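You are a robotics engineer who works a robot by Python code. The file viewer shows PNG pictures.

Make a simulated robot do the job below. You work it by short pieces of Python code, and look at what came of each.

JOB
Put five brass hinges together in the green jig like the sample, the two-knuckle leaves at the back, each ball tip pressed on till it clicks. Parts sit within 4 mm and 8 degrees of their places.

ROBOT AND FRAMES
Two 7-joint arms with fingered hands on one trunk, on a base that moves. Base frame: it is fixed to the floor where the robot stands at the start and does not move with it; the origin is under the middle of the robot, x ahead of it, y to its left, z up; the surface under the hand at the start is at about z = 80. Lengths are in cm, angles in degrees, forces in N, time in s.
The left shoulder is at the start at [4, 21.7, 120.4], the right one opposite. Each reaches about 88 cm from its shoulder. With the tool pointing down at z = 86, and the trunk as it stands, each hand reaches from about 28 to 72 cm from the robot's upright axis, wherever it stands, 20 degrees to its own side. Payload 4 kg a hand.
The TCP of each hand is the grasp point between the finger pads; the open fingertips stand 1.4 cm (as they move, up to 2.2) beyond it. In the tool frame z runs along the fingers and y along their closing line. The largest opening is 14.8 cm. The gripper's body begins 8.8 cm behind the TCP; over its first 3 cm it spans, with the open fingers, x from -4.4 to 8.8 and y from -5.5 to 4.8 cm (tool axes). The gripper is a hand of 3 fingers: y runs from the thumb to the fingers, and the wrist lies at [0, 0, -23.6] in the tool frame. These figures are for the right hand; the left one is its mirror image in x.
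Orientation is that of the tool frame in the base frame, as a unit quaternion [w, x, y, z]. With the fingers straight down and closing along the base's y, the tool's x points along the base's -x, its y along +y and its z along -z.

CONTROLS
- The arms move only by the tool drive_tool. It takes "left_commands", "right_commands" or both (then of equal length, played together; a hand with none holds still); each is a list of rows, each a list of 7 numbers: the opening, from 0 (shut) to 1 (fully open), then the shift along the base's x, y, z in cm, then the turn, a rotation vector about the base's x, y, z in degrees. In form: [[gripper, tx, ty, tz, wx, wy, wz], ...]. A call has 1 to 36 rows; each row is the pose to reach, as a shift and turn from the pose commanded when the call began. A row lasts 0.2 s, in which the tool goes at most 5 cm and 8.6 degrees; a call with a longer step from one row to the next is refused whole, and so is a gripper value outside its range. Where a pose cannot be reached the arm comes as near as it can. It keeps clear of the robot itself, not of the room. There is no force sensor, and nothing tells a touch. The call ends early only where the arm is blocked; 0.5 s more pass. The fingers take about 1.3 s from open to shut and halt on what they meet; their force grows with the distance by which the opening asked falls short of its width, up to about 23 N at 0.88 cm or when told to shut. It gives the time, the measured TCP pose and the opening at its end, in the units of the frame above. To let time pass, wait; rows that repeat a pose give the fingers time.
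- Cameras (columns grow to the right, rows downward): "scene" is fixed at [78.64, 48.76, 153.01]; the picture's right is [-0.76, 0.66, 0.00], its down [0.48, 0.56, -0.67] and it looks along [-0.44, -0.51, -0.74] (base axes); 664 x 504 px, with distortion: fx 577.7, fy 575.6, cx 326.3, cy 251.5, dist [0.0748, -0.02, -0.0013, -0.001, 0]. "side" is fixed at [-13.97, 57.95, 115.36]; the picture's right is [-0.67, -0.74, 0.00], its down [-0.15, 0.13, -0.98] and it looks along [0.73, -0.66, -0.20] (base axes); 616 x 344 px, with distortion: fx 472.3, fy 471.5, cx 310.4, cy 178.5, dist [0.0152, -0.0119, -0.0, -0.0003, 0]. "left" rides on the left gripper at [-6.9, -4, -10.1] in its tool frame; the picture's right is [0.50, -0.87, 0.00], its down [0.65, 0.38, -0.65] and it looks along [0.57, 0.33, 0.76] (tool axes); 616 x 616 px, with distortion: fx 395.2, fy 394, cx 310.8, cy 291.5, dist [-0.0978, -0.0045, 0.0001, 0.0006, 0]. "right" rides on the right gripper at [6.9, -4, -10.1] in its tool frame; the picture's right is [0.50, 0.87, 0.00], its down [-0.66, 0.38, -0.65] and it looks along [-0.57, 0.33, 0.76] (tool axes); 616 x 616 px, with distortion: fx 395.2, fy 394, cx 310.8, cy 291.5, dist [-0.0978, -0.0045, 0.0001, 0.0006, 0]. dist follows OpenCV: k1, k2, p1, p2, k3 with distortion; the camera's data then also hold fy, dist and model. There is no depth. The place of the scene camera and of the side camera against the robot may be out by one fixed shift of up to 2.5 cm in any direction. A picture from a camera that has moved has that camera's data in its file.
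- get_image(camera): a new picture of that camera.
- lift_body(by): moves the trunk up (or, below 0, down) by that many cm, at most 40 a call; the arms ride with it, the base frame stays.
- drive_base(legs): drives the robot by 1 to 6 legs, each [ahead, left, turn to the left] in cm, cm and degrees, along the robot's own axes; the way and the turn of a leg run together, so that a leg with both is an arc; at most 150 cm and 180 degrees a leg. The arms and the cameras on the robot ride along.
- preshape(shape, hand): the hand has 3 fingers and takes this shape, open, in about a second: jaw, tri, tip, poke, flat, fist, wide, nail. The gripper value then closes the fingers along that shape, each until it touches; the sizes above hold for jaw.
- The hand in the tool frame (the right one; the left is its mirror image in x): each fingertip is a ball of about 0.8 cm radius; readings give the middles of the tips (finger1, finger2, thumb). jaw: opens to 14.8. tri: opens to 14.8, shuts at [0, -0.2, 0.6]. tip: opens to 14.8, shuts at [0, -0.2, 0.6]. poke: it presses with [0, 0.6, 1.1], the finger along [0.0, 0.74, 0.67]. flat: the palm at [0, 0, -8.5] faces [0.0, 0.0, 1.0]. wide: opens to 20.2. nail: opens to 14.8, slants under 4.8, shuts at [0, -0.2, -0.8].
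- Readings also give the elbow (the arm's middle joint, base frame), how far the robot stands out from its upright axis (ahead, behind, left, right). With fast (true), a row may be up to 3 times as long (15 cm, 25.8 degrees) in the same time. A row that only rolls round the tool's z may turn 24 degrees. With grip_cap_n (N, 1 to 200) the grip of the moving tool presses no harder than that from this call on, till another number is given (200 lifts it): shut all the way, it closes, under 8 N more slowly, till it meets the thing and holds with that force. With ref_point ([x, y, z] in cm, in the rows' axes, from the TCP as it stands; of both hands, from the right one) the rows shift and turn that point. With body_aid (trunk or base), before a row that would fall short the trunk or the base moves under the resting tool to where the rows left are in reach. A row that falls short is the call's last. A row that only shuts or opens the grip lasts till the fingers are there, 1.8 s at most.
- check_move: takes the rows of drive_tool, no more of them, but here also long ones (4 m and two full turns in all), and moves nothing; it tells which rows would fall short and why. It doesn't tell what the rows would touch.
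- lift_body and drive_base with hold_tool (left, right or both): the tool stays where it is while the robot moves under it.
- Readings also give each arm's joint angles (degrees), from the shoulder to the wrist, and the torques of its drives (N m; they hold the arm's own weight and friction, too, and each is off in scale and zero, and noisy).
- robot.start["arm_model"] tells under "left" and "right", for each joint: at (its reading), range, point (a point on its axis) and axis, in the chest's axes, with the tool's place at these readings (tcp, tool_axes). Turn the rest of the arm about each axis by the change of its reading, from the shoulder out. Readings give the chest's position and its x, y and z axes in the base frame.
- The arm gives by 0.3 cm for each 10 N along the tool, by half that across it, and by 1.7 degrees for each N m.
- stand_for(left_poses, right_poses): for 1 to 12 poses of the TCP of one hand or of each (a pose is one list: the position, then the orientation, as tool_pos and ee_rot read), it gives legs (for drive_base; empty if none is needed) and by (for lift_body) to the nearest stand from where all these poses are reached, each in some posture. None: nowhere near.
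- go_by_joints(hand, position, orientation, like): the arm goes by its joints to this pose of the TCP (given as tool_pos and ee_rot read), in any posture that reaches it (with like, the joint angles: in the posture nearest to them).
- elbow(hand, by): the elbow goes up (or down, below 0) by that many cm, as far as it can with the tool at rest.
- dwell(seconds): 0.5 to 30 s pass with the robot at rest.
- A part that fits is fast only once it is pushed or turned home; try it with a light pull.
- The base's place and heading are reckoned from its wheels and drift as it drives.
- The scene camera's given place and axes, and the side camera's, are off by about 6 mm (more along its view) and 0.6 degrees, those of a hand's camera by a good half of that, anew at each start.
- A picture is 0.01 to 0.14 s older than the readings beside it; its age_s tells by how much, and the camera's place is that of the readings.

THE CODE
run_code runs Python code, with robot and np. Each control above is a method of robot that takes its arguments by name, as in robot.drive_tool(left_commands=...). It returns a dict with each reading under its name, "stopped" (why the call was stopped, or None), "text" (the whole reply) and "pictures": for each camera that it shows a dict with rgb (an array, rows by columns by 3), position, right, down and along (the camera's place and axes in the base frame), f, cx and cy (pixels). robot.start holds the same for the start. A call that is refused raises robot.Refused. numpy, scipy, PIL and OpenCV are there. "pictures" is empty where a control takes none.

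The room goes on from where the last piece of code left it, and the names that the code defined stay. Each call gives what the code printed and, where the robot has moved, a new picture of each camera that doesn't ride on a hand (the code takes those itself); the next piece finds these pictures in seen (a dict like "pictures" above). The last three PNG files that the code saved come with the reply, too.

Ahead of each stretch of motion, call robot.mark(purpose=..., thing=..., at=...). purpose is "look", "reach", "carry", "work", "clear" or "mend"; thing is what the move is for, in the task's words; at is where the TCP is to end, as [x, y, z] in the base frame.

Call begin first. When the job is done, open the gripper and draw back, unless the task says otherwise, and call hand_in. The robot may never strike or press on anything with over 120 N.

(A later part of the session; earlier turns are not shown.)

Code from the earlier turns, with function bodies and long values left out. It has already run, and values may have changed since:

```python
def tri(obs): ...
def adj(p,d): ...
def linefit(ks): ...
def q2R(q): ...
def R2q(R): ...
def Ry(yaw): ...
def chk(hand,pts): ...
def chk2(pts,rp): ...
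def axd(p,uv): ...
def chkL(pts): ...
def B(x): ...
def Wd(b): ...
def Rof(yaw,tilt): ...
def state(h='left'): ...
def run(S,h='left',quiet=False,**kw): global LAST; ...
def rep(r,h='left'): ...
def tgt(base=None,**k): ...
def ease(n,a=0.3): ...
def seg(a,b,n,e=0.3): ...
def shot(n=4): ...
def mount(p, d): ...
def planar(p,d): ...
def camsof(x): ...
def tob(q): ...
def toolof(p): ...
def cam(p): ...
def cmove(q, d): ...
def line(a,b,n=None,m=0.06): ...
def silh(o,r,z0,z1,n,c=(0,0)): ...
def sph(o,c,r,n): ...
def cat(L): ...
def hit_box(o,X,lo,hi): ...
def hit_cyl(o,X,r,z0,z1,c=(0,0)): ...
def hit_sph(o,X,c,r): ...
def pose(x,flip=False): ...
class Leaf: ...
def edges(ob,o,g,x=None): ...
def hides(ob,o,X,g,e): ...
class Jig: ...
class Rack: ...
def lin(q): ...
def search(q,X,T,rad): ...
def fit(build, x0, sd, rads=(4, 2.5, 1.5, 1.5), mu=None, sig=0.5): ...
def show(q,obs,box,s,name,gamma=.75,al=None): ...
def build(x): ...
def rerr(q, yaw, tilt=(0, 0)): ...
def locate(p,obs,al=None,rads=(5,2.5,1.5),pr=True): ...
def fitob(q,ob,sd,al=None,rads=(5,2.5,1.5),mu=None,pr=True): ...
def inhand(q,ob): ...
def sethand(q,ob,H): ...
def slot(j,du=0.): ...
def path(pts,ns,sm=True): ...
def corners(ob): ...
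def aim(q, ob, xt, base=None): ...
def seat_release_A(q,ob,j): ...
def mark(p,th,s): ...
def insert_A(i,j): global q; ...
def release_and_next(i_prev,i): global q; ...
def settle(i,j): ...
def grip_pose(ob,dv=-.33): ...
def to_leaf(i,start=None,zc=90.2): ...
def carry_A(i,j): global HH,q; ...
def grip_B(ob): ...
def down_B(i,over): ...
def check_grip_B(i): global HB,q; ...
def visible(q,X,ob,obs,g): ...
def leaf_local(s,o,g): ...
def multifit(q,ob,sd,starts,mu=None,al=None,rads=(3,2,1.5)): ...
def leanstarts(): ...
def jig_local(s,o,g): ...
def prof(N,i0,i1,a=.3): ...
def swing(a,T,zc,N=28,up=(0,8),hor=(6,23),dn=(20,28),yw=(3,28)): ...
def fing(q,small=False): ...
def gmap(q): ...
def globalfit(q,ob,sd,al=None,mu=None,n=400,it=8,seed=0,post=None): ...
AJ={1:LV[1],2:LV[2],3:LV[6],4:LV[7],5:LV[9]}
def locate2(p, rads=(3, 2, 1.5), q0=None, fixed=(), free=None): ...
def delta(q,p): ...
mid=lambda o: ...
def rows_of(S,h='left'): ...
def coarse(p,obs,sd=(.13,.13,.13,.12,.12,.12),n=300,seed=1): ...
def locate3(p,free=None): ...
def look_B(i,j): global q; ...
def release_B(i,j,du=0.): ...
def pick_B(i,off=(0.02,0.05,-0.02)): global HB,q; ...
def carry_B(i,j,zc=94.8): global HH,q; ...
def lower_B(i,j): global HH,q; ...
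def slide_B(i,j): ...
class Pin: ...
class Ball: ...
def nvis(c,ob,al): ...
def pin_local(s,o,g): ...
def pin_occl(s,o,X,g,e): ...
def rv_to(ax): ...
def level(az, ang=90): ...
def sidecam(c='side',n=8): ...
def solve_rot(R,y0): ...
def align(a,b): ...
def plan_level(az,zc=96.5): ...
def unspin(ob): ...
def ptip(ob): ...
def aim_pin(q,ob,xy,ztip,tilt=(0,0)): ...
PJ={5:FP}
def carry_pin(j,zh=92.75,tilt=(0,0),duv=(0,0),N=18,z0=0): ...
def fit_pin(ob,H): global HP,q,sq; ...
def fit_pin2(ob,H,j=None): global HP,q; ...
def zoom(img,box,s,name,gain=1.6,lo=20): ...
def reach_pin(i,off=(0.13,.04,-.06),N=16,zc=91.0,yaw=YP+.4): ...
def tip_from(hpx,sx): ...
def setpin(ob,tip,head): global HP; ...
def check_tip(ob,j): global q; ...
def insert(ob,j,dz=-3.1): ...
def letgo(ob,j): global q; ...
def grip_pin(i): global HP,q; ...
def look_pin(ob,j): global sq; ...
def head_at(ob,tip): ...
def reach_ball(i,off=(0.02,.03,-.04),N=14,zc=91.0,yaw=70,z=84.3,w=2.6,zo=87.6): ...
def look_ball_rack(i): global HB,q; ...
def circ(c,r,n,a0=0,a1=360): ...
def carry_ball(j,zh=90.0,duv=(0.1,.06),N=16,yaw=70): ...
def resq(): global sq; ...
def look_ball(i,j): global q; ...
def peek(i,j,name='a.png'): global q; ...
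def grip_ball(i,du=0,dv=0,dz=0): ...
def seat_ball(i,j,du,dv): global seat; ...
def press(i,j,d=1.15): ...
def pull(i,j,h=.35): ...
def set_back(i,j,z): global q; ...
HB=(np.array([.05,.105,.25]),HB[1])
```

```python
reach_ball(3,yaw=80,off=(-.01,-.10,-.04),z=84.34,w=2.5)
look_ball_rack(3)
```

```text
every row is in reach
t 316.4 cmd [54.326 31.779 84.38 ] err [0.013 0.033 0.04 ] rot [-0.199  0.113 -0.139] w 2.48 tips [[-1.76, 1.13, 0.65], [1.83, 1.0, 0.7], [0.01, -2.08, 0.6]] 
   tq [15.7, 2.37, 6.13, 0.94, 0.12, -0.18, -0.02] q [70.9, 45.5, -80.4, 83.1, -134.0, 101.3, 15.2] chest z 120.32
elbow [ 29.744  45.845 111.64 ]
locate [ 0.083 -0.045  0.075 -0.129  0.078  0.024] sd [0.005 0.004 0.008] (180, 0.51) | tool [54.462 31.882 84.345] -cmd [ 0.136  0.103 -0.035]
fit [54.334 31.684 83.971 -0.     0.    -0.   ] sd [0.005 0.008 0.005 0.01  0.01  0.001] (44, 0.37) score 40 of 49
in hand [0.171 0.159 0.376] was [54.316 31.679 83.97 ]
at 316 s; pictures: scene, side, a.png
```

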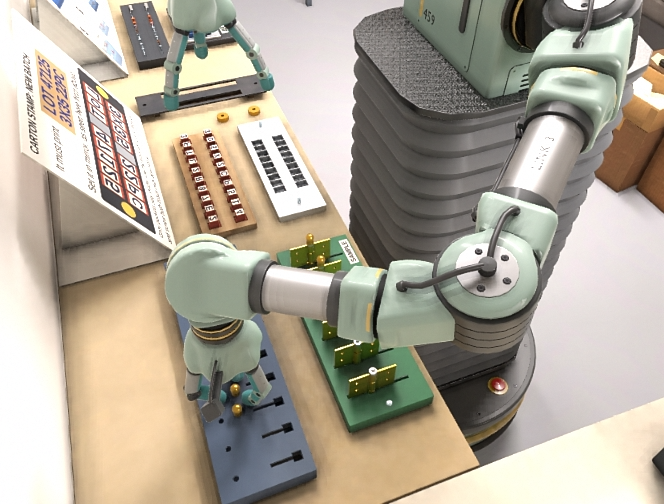

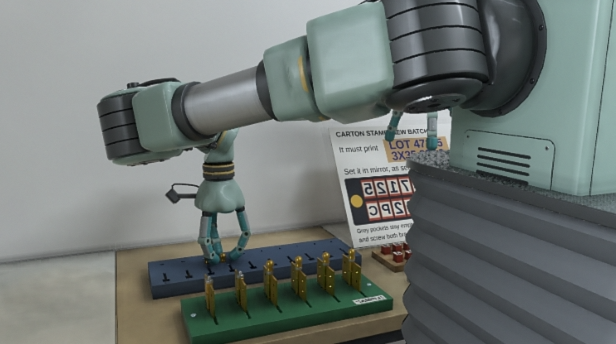

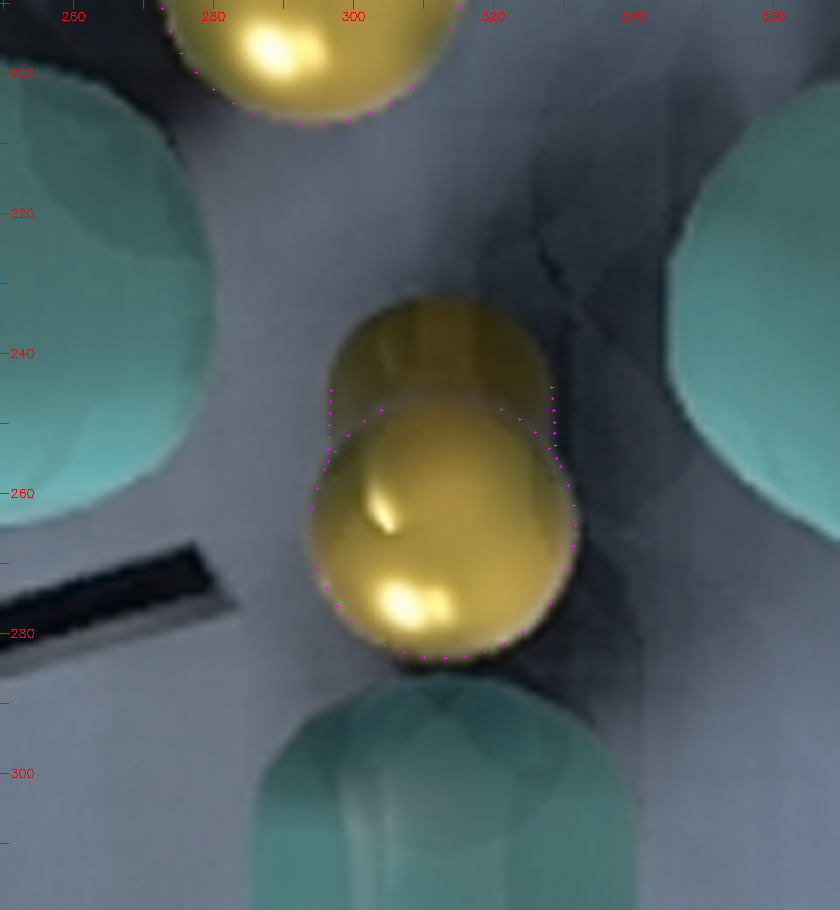

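```python
grip_ball(3)
```

```text
t 317.9 cmd [54.326 31.779 84.38 ] err [0.01  0.011 0.02 ] rot [-0.199  0.113 -0.301] w 1.02 tips [[-1.01, 0.58, 0.5], [1.06, 0.6, 0.49], [0.01, -1.07, 0.46]] 
   tq [16.1, 3.0, 6.04, 1.15, 0.14, -0.12, -0.02] q [70.9, 45.5, -80.4, 83.1, -134.0, 101.3, 15.3] chest z 120.32
locate [ 0.102 -0.053  0.033 -0.144  0.065  0.022] sd [0.006 0.005 0.009] (153, 0.48) | tool [54.478 31.854 84.283] -cmd [ 0.152  0.074 -0.097]
fit [54.336 31.642 83.97  -0.     0.    -0.   ] sd [0.008 0.01  0.005 0.01  0.01  0.001] (15, 0.32) score 14 of 38
in hand [0.182 0.176 0.315] was [54.334 31.684 83.97 ]
base near edge y 233.26247550631265
at 318 s; pictures: scene, side, a.png
```

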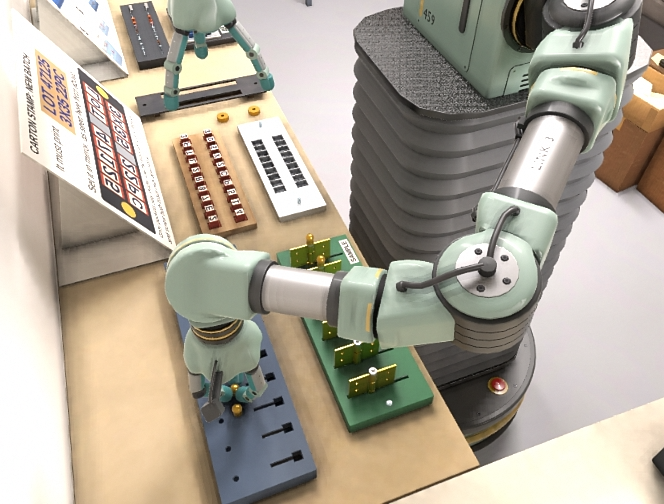

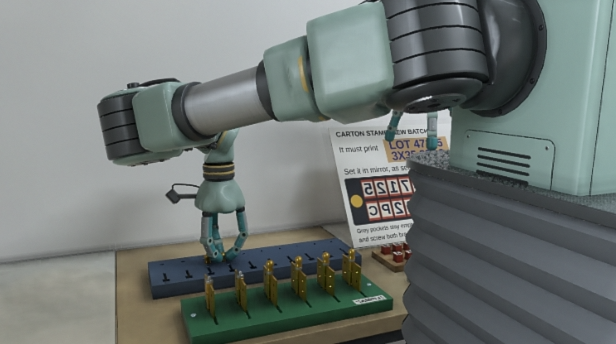

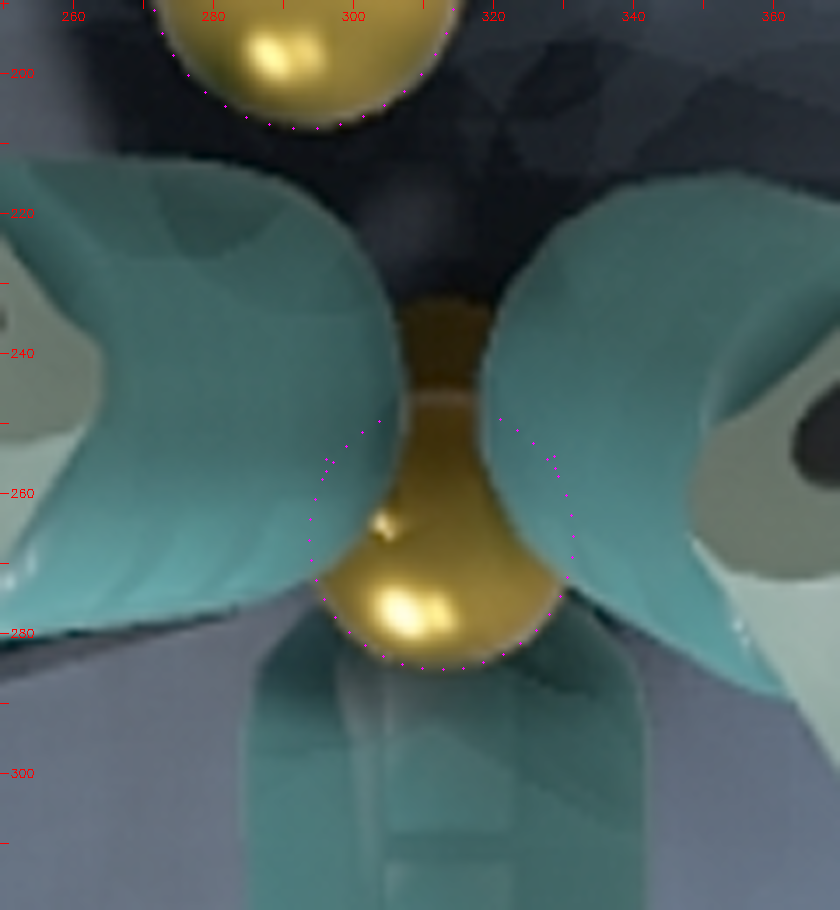

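```python
HB=(np.array([.13,.15,.25]),HB[1]); print(PJ[4].x)
carry_ball(4,zh=89.7,duv=(0.05,-.03))
look_ball(3,4)
```

```text
[36.739 32.379 87.13   0.     0.     0.   ]
t 321.5 cmd [36.789 32.349 89.7  ] err [-0.06   0.184  0.11 ] rot [-0.283  0.195  0.05 ] w 1.02 tips [[-0.99, 0.52, 0.51], [1.06, 0.6, 0.49], [0.01, -1.07, 0.46]] 
   tq [9.7, 4.29, 5.45, 1.3, 0.09, -0.15, 0.02] q [70.2, 67.8, -80.1, 127.3, -134.6, 106.1, 25.3] chest z 120.23
locate [ 0.182 -0.05   0.056 -0.033 -0.032  0.029] (429, 0.33) | tool [36.871 32.469 89.713] -cmd [0.082 0.119 0.013]
   leaf 2 slot 4 [ 0.038  0.008 86.759  1.973 -0.099  0.043]
   leaf 2 slot 5 [-0.089  0.019 86.759 -0.347  0.043  0.439]
   leaf 1 slot 1 [ 0.098  0.085 86.761  0.959  0.024  0.128]
ball expected [36.722 32.336 89.464  0.001 -0.189  0.   ]
fit [36.783 32.392 87.13   0.211 -0.089  0.   ] sd [0.009 0.011 0.005 0.679 0.669 0.001] (17, 0.58) score 12 of 17
knuckle [36.719 32.394 86.759]
side px base [[240.146 267.644]] stub top [[239.802 270.874]]
cols from 233
262 [-28 -27 -26 -25 -19  -7  11  23  19   3 -12 -20 -23 -24 -25]
263 [-27 -27 -25 -24 -19  -6  13  25  23   9  -8 -18 -23 -25 -26]
264 [-26 -25 -24 -23 -18  -4  15  28  28  15  -3 -16 -23 -26 -27]
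265 [-25 -25 -24 -21 -13   2  21  31  30  20   1 -15 -23 -26 -26]
266 [-25 -24 -23 -18  -7  10  27  34  33  21   2 -16 -25 -26 -26]
267 [-24 -22 -18 -12   0  14  26  30  26  15  -3 -18 -26 -28 -28]
268 [-21 -15  -8  -4   1   7  13  14   9   0 -14 -23 -29 -29 -29]
269 [-14  -4   6   8   1  -5  -6  -8 -11 -17 -24 -27 -30 -30 -29]
270 [-10   3  19  21   7  -8 -14 -17 -20 -25 -28 -29 -30 -29 -29]
271 [-13   2  21  28  18   2  -9 -13 -17 -22 -26 -27 -26 -26 -25]
at 321 s; pictures: scene, side, a.png, b.png
```

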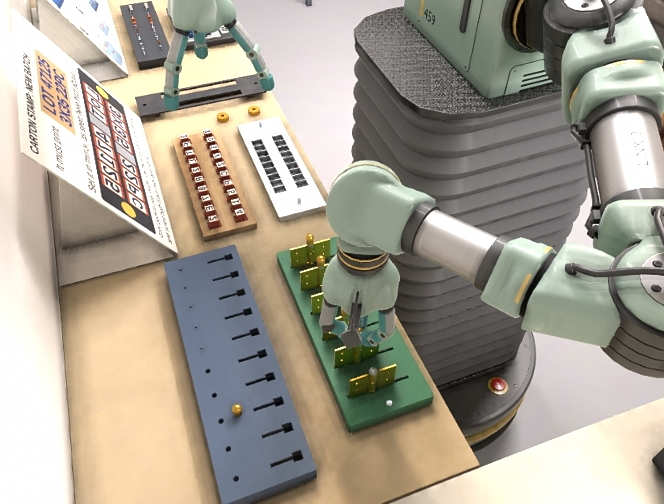

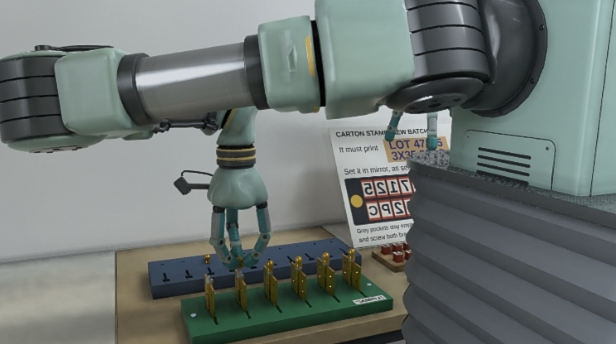

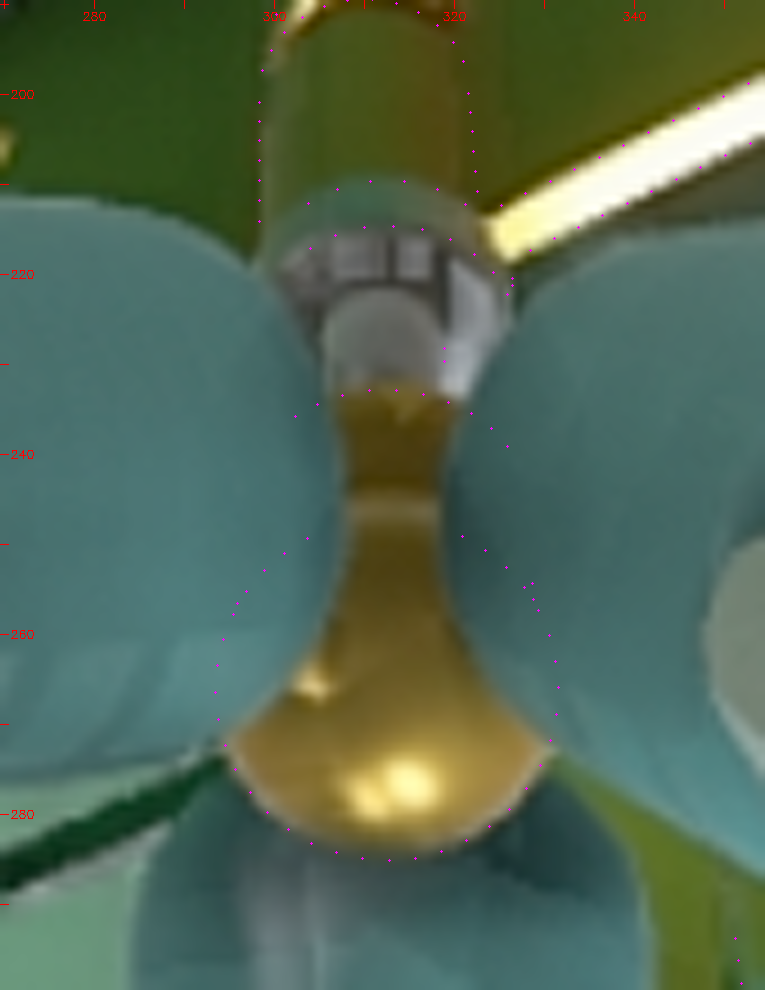

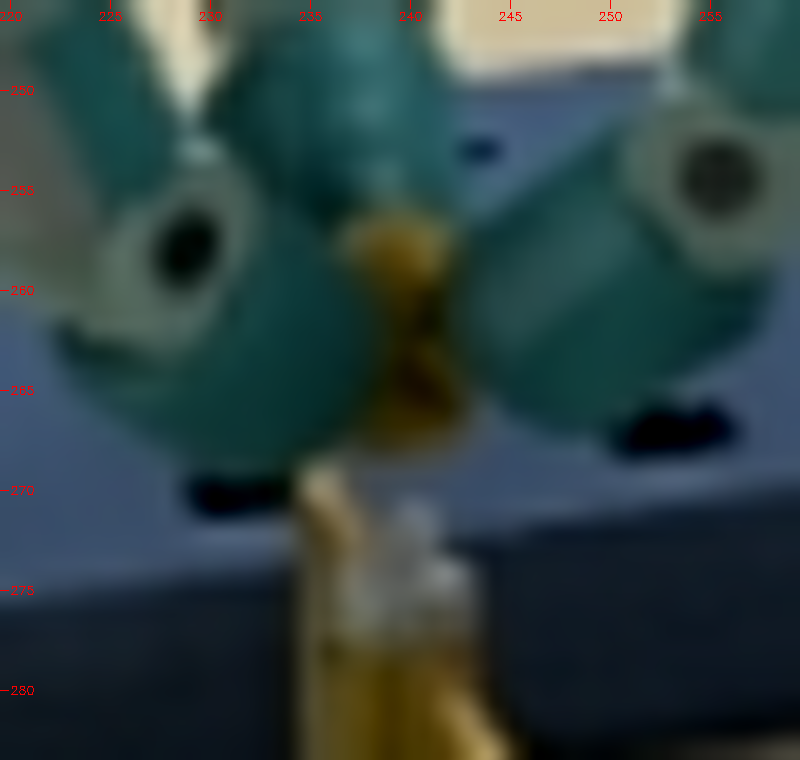

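```python
seat_ball(3,4,-.02,0.0)
```

```text
t 322.7 cmd [36.769 32.349 88.476] err [-0.152  0.11   0.214] rot [-0.283  0.195  0.05 ] w 1.02 tips [[-0.99, 0.52, 0.51], [1.06, 0.6, 0.49], [0.01, -1.07, 0.46]] 
   tq [8.89, 3.64, 5.0, 0.74, 0.1, -0.15, 0.0] q [68.7, 67.6, -80.5, 126.7, -135.4, 104.5, 25.9] chest z 120.24
locate [ 0.149  0.002  0.064 -0.105 -0.003  0.04 ] (321, 0.37) | tool [36.819 32.504 88.574] -cmd [0.05  0.154 0.098]
   leaf 2 slot 4 [ 0.055  0.045 86.759  2.299 -0.02  -0.27 ]
   leaf 2 slot 5 [-0.061  0.034 86.76  -0.592  0.007  0.401]
ball if no slip [36.669 32.371 88.326]
at 323 s; pictures: scene, side, a.png, b.png
```

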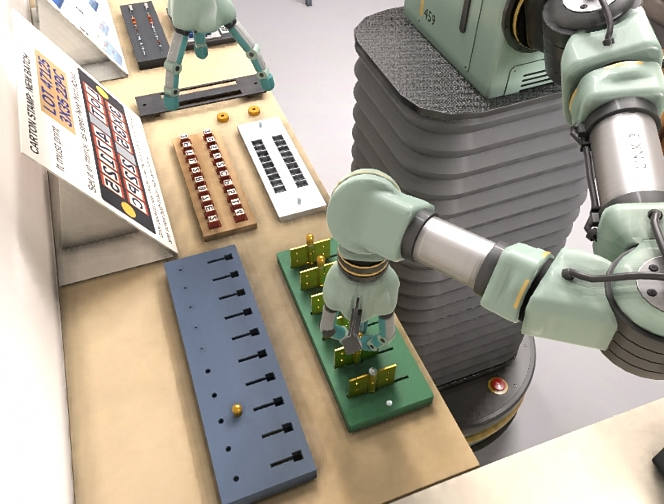

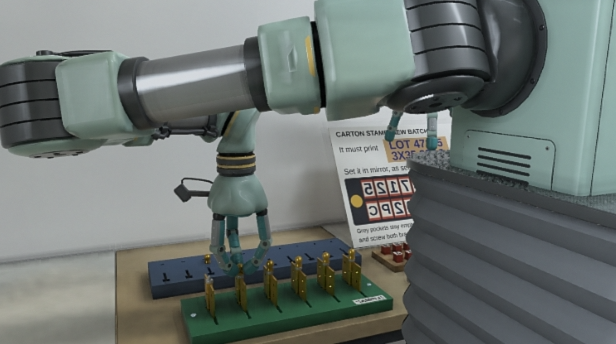

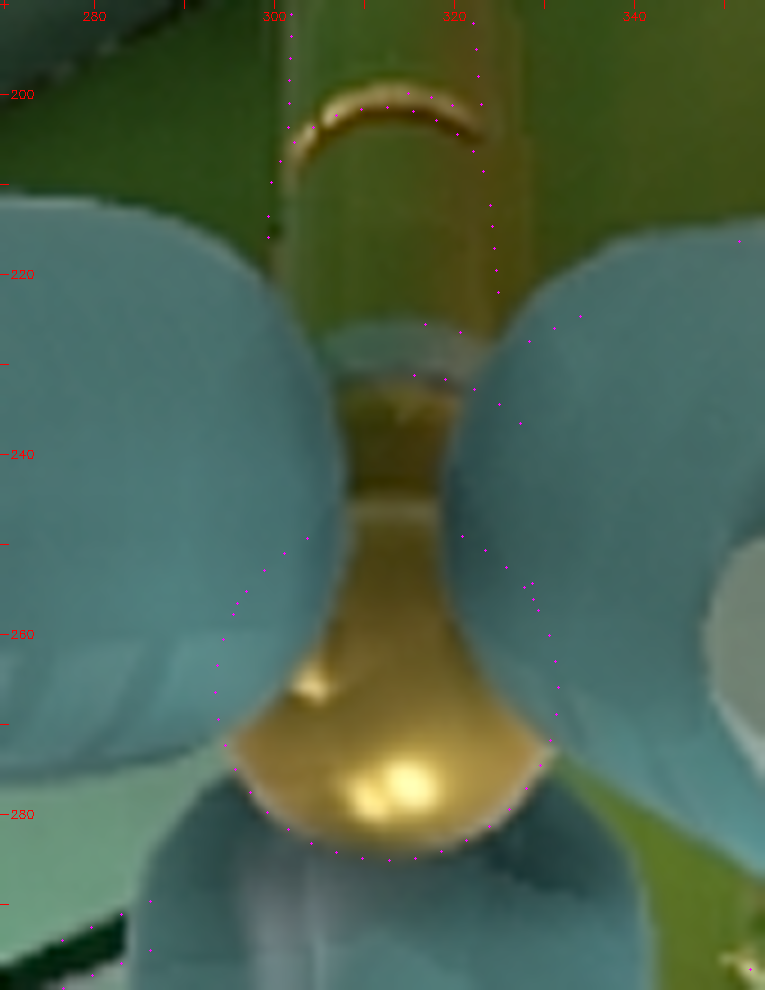

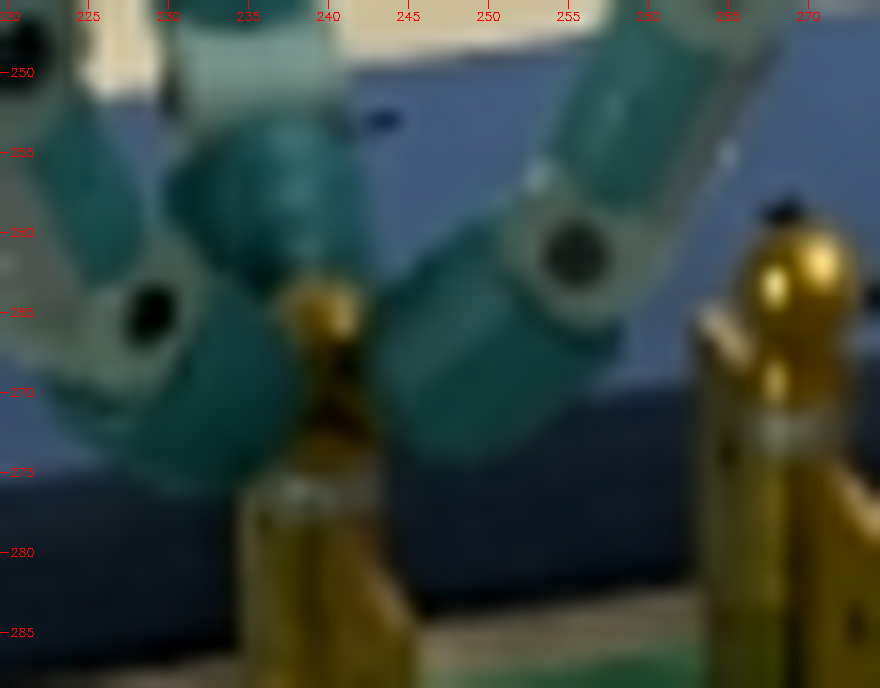

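```python
press(3,4,d=.87)
```

```text
t 323.8 cmd [36.769 32.349 87.606] err [-0.054  0.019  0.804] rot [-0.159 -0.029  0.05 ] w 1.09 tips [[-0.89, 0.61, 0.43], [0.98, 0.6, 0.52], [0.0, -1.03, 0.35]] 
   tq [4.54, 2.45, 1.51, -0.02, 0.19, -0.36, -0.05] q [68.2, 67.4, -80.5, 126.3, -135.7, 103.9, 25.9] chest z 120.38
locate [ 0.112 -0.018  0.006 -0.144  0.035  0.022] (313, 0.38) | tool [36.87  32.439 88.311] -cmd [0.101 0.089 0.705]
   leaf 2 slot 4 [ 0.04   0.033 86.759  2.155 -0.091 -1.032]
   leaf 2 slot 5 [-0.081  0.012 86.758 -0.273 -0.007  0.496]
ball if no slip [36.722 32.306 88.062]
at 324 s; pictures: scene, side, a.png, b.png
```

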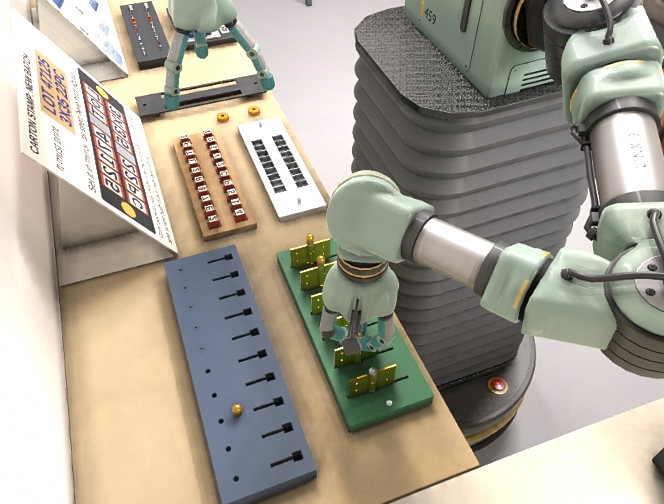

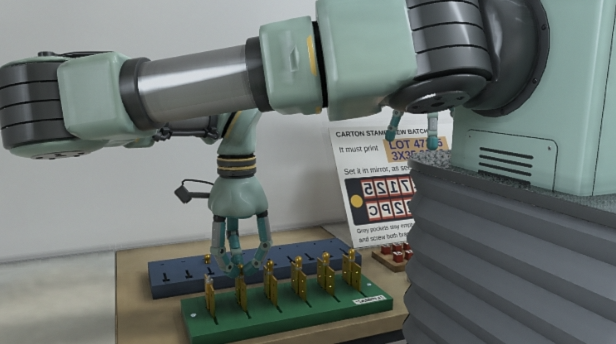

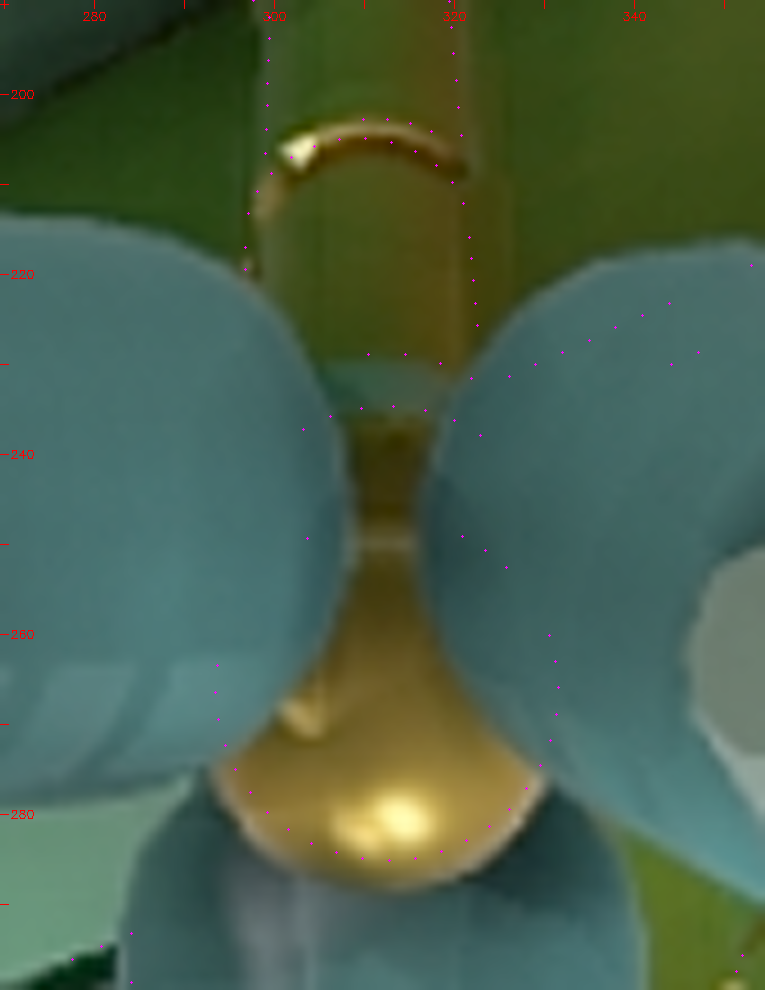

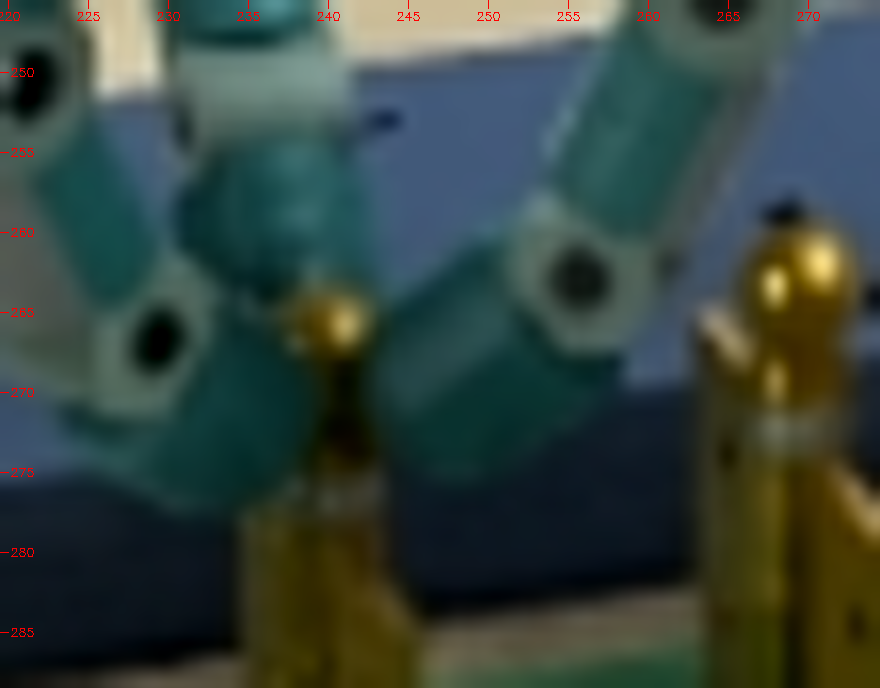

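```python
pull(3,4,h=.5)
```

```text
t 325.1 cmd [36.769 32.349 88.976] err [-0.124  0.035  0.024] rot [-0.189  0.13   0.05 ] w 1.02 tips [[-1.04, 0.5, 0.47], [1.15, 0.57, 0.55], [0.07, -1.07, 0.5]] 
   tq [10.57, 4.49, 5.54, 1.13, 0.24, -0.1, -0.06] q [69.0, 67.6, -80.2, 126.9, -135.1, 105.1, 25.6] chest z 120.34
locate [ 0.054 -0.025 -0.047 -0.111 -0.076  0.084] (408, 0.29) | tool [36.831 32.496 88.905] -cmd [ 0.062  0.147 -0.072]
   leaf 2 slot 4 [ 0.048  0.015 86.758  2.274 -0.1   -0.077]
   leaf 2 slot 5 [-0.073  0.012 86.759 -0.242  0.066  0.604]
   leaf 1 slot 1 [ 0.085  0.036 86.759  0.078  0.022 -0.116]
ball if no slip [36.682 32.364 88.656]
at 325 s; pictures: scene, side, a.png, b.png
```

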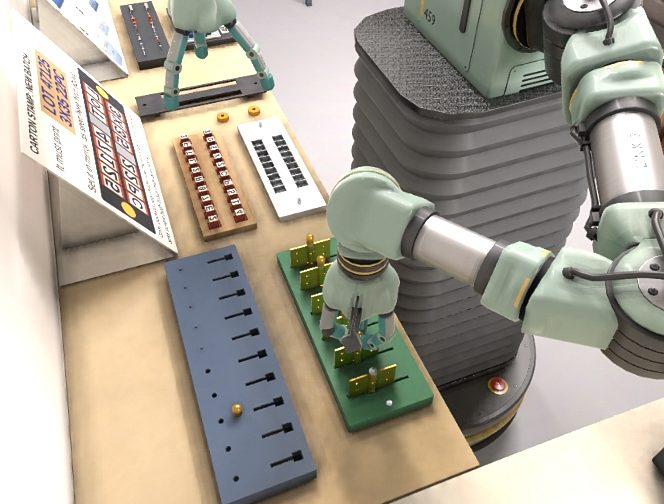

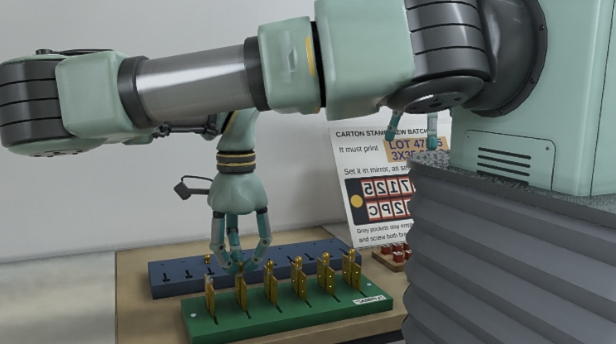

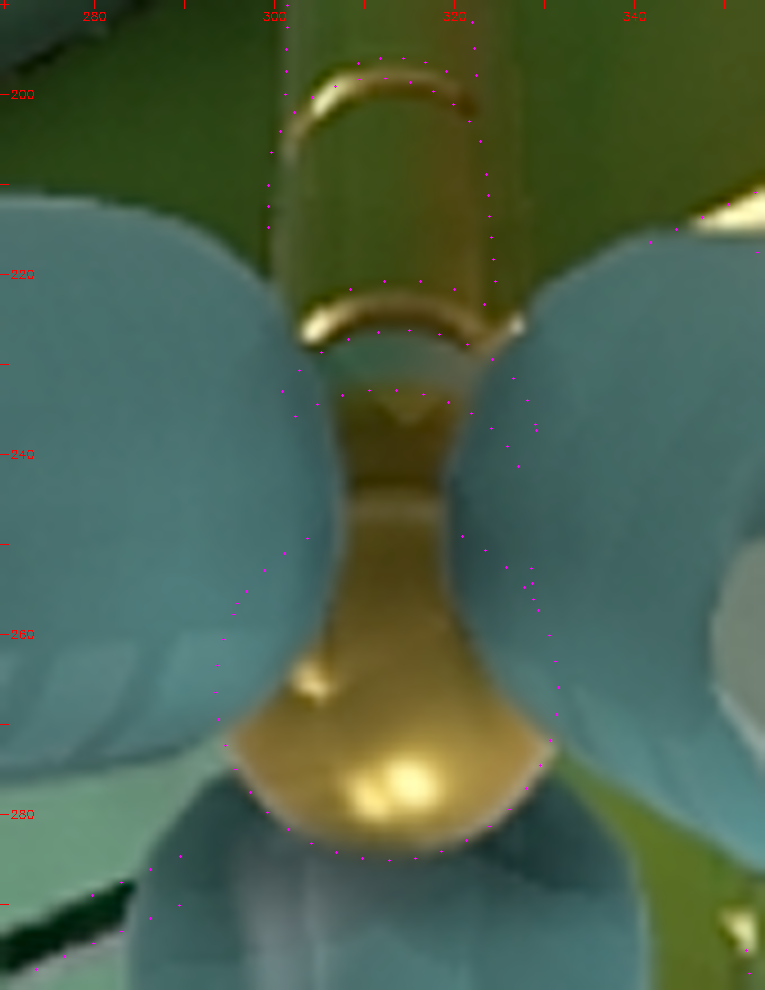

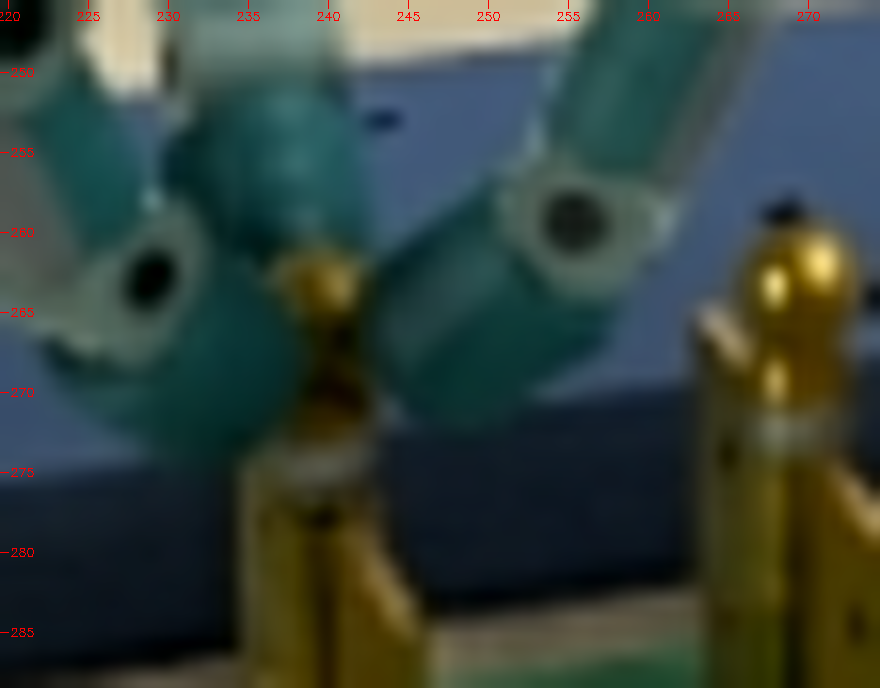

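```python
set_back(3,4,88.35)
```

```text
t 327.6 cmd [36.769 32.349 89.85 ] err [-0.143  0.145  0.03 ] rot [-0.283  0.195  0.05 ] w 2.96 tips [[-1.87, 1.08, 0.6], [1.8, 1.16, 0.43], [0.03, -2.1, 0.44]] 
   tq [10.52, 4.23, 5.86, 0.99, 0.26, 0.0, -0.08] q [70.1, 67.8, -79.7, 127.2, -134.6, 106.3, 25.0] chest z 120.34
locate [ 0.101 -0.011  0.107 -0.143 -0.033  0.098] (656, 0.3) | tool [36.84  32.513 89.711] -cmd [ 0.071  0.164 -0.139]
   leaf 2 slot 2 [-0.062  0.083 86.76   0.228  0.004 -0.305]
   leaf 2 slot 4 [ 0.05  -0.009 86.761  2.773 -0.077  0.098]
   leaf 2 slot 5 [-0.075  0.006 86.759 -0.389  0.034  0.545]
   leaf 1 slot 1 [ 0.087  0.038 86.76   0.317  0.032 -0.009]
   leaf 1 slot 2 [-0.041  0.101 86.755 -1.279 -0.052  0.152]
fit [36.736 32.408 88.33   0.103  0.072 -0.   ] sd [0.011 0.018 0.027 0.743 0.588 0.001] (55, 0.46) score 41 of 52
at 328 s; pictures: scene, side, a.png, b.png
```

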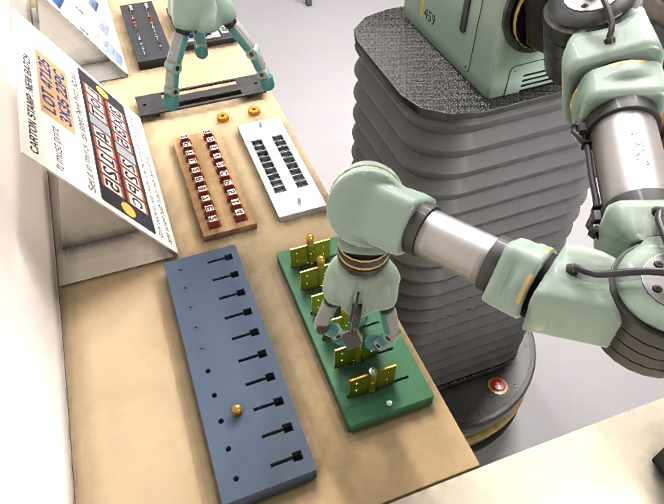

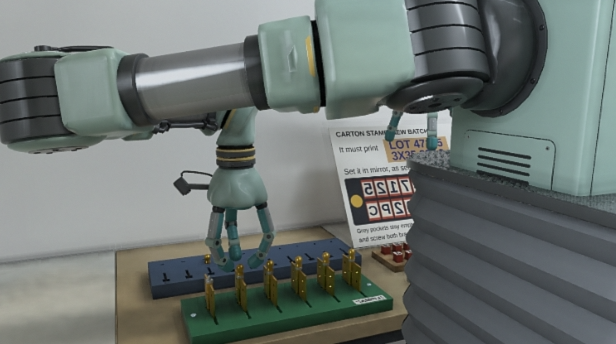

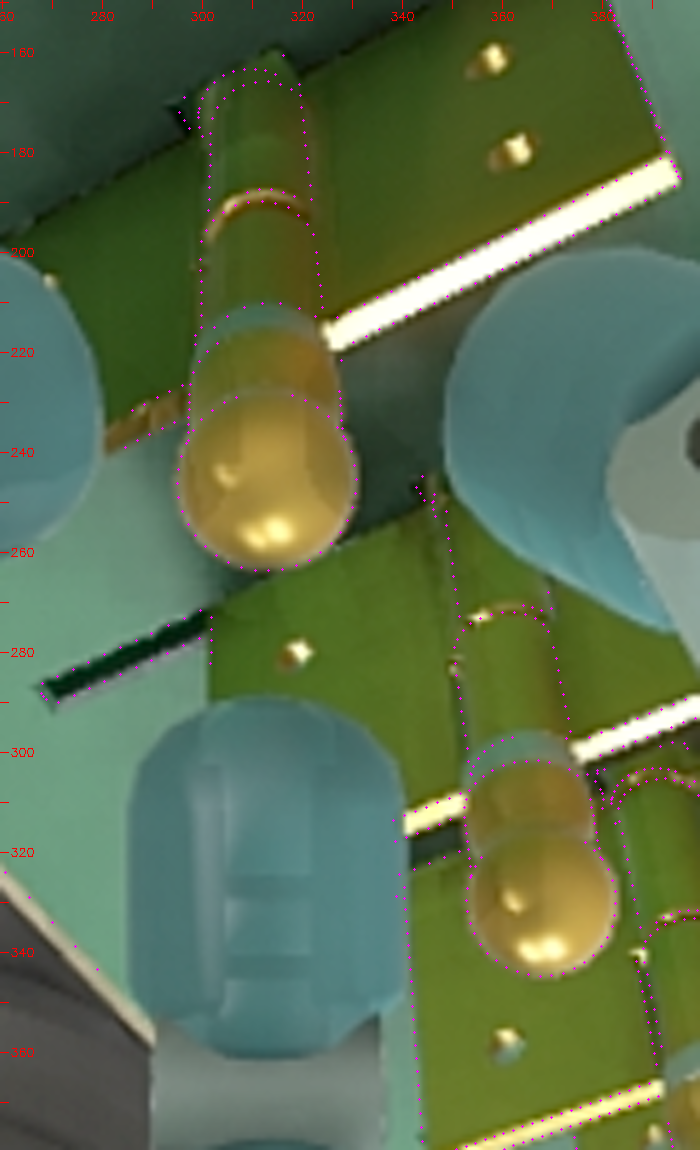

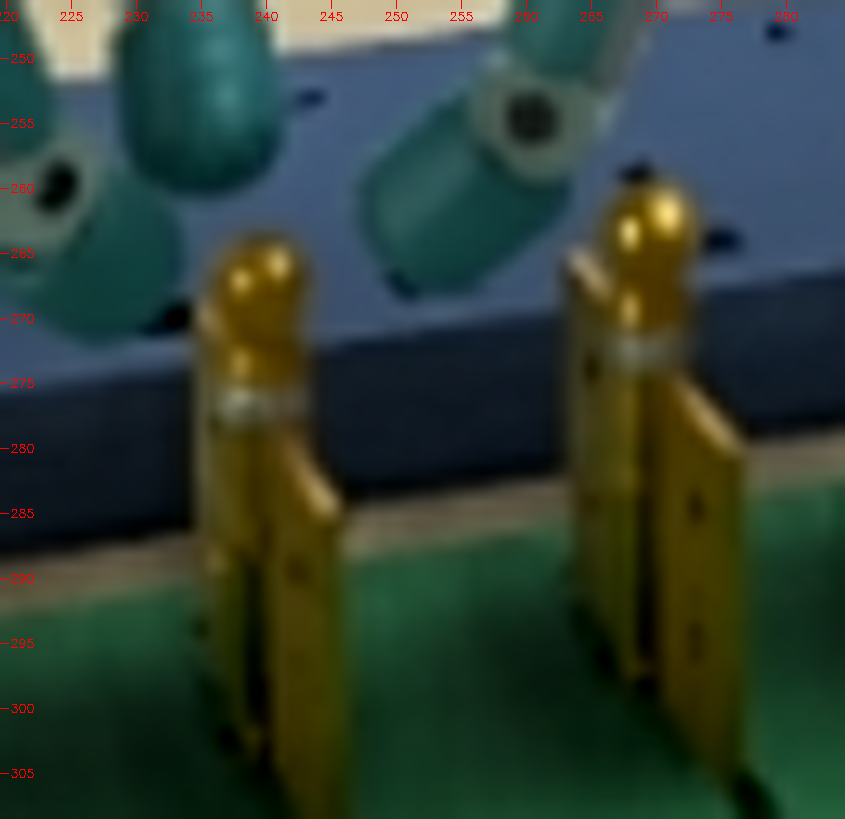

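```python
reach_ball(4,yaw=70,off=(.0,-.07,-.04),z=84.34,w=2.6)
look_ball_rack(4)
```

```text
every row is in reach
t 331.4 cmd [54.797 34.688 84.38 ] err [-0.159  0.082  0.01 ] rot [-0.218  0.29   0.05 ] w 2.64 tips [[-1.75, 1.09, 0.63], [1.74, 1.04, 0.59], [-0.01, -1.97, 0.61]] 
   tq [15.75, 2.54, 6.18, 0.76, 0.16, -0.16, 0.01] q [71.8, 47.3, -81.5, 79.7, -131.7, 99.6, 1.4] chest z 120.33
elbow [ 29.462  46.69  112.61 ]
locate [ 0.099 -0.09   0.162 -0.083  0.073 -0.046] sd [0.005 0.004 0.008] (218, 0.43) | tool [54.889 34.815 84.368] -cmd [ 0.092  0.127 -0.012]
fit [54.803 34.626 83.97  -0.     0.    -0.   ] sd [0.006 0.008 0.005 0.01  0.01  0.001] (39, 0.3) score 35 of 49
in hand [0.186 0.085 0.4  ] was [54.797 34.618 83.97 ]
at 331 s; pictures: scene, side, a.png
```

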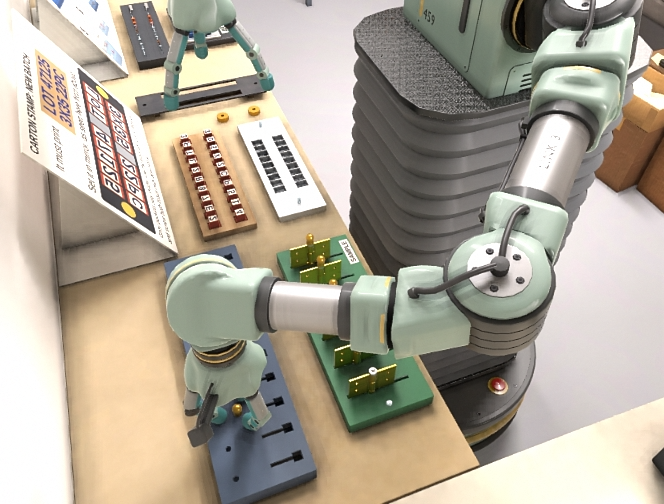

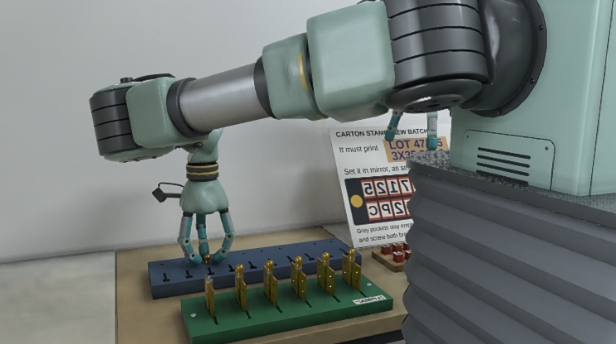

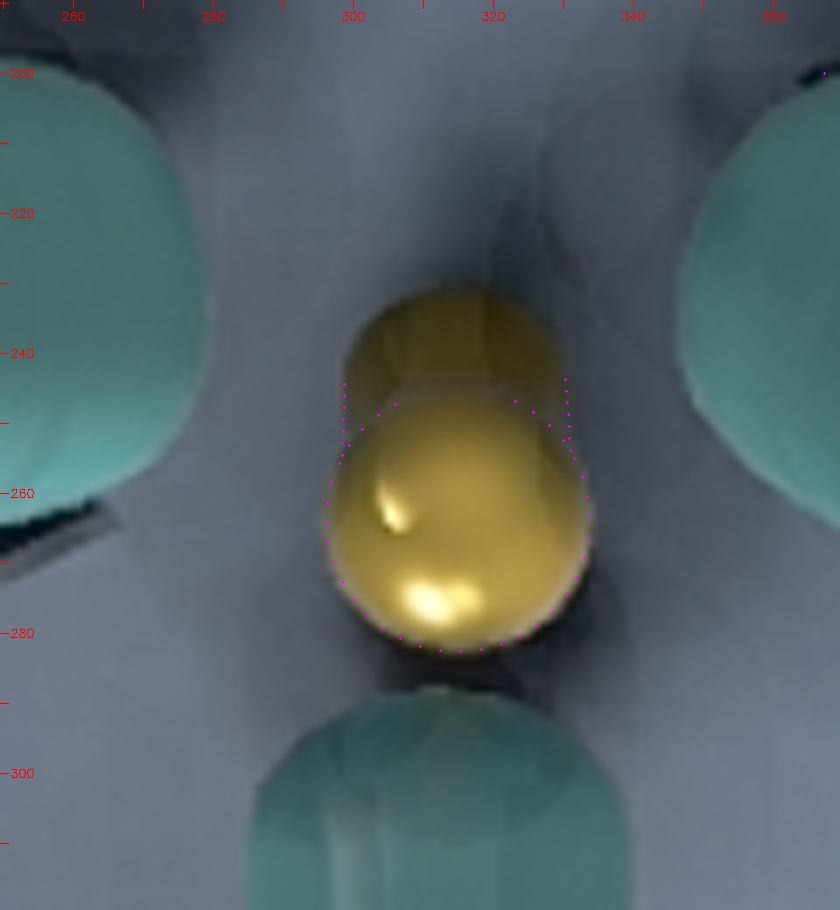

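```python
grip_ball(4); print(PJ[5].x,AJ[5].x)
```

```text
t 333.0 cmd [54.797 34.688 84.38 ] err [-0.205  0.065  0.01 ] rot [-0.283  0.195  0.05 ] w 0.82 tips [[-0.94, 0.64, 0.59], [1.08, 0.73, 0.54], [0.08, -1.12, 0.63]] 
   tq [15.85, 3.15, 6.03, 1.08, 0.15, -0.09, -0.01] q [71.7, 47.3, -81.5, 79.9, -131.7, 99.5, 1.6] chest z 120.33
locate [ 0.064 -0.031 -0.075 -0.041 -0.054 -0.065] sd [0.004 0.004 0.008] (220, 0.31) | tool [54.86  34.773 84.23 ] -cmd [ 0.063  0.084 -0.15 ]
fit [54.693 34.62  83.97  -0.     0.    -0.   ] sd [0.009 0.009 0.005 0.01  0.01  0.001] (14, 0.31) score 15 of 41
in hand [0.15  0.167 0.261] was [54.803 34.626 83.97 ]
base near edge y 233.3072071505738
[36.554 37.368 87.124  0.     0.     0.   ] [36.587 37.392 86.759 -0.389  0.034  0.758]
at 333 s; pictures: scene, side, a.png
```

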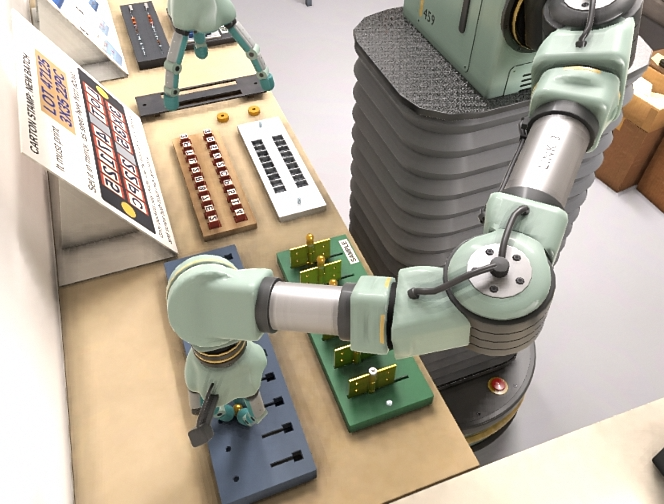

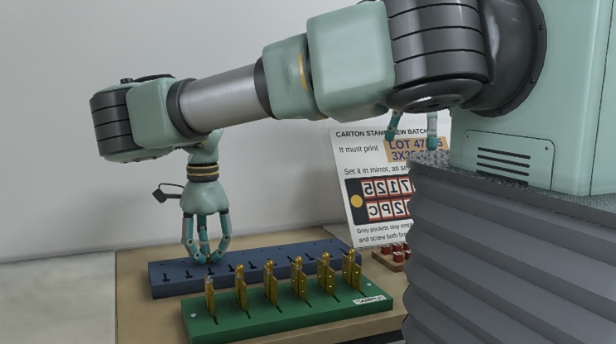

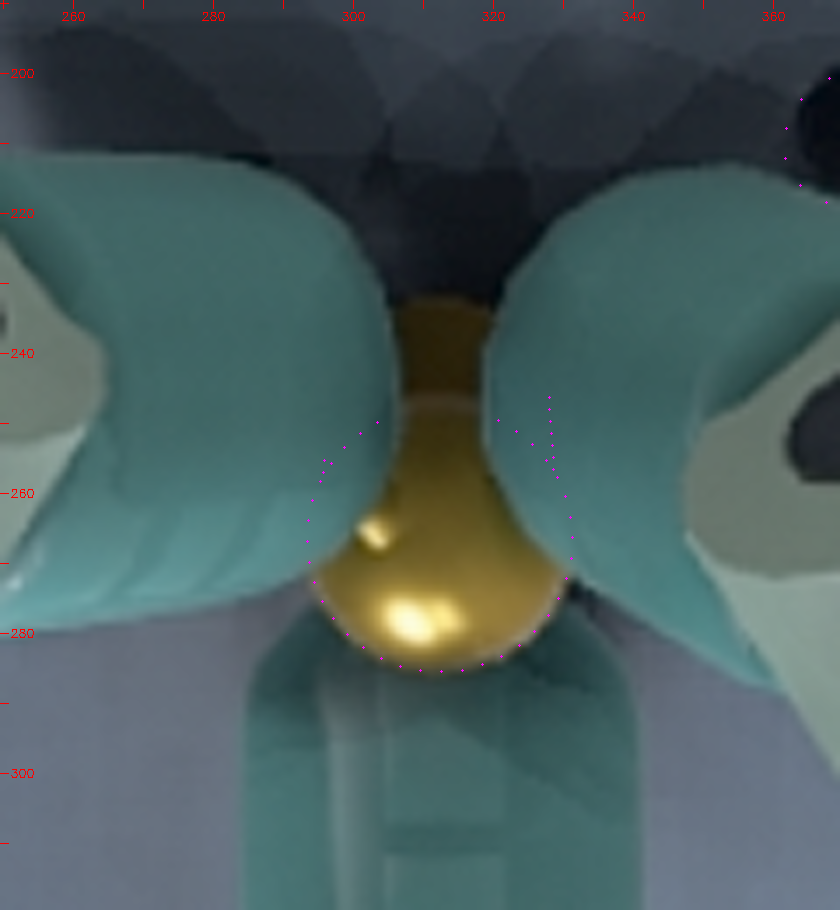

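```python
HB=(np.array([.125,.153,.23]),HB[1])
carry_ball(5,zh=89.7,duv=(0.06,-.03))
look_ball(4,5)
```

```text
t 336.5 cmd [36.614 37.338 89.7  ] err [-0.082  0.039  0.1  ] rot [-0.283  0.195  0.05 ] w 0.81 tips [[-1.01, 0.51, 0.48], [1.03, 0.58, 0.58], [0.08, -1.12, 0.63]] 
   tq [8.5, 4.05, 5.71, 0.62, 0.13, -0.15, 0.0] q [69.6, 74.2, -79.7, 123.5, -131.7, 102.7, 17.0] chest z 120.42
locate [ 0.151 -0.006 -0.036  0.059 -0.034  0.02 ] (235, 0.35) | tool [36.717 37.415 89.675] -cmd [ 0.103  0.077 -0.025]
   leaf 2 slot 5 [-0.062  0.042 86.76   0.4   -0.065  0.356]
ball expected [36.564 37.288 89.446  0.065  0.03  -0.   ]
fit [36.629 37.375 87.13   0.013 -0.173  0.   ] sd [0.009 0.011 0.005 0.688 0.658 0.001] (14, 0.24) score 6 of 11
knuckle [36.6   37.428 86.76 ]
side px base [[209.287 272.612]] stub top [[208.789 275.818]]
cols from 202
267 [-24 -24 -23 -21 -14  -1  17  28  25   9  -8 -18 -22 -22 -23]
268 [-24 -24 -24 -21 -15  -1  17  28  26  13  -4 -17 -22 -24 -24]
269 [-25 -24 -23 -20 -13   3  19  30  30  19   1 -14 -21 -23 -25]
270 [-24 -24 -23 -19  -7  10  26  34  33  23   6 -11 -20 -23 -25]
271 [-24 -23 -20 -13   1  19  32  38  38  28  10  -9 -19 -23 -25]
272 [-23 -21 -15  -5  10  24  34  37  35  26   9  -8 -19 -24 -25]
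273 [-23 -17  -6   5  12  17  22  24  22  13   0 -12 -21 -26 -27]
274 [-22 -13   4  17  15   7   4   4   0  -5 -13 -20 -24 -27 -29]
275 [-23 -13   7  25  23   7  -3  -8 -13 -18 -23 -25 -27 -28 -27]
276 [-27 -16   5  27  31  16   1  -7 -13 -19 -23 -25 -24 -24 -23]
at 337 s; pictures: scene, side, a.png, b.png
```

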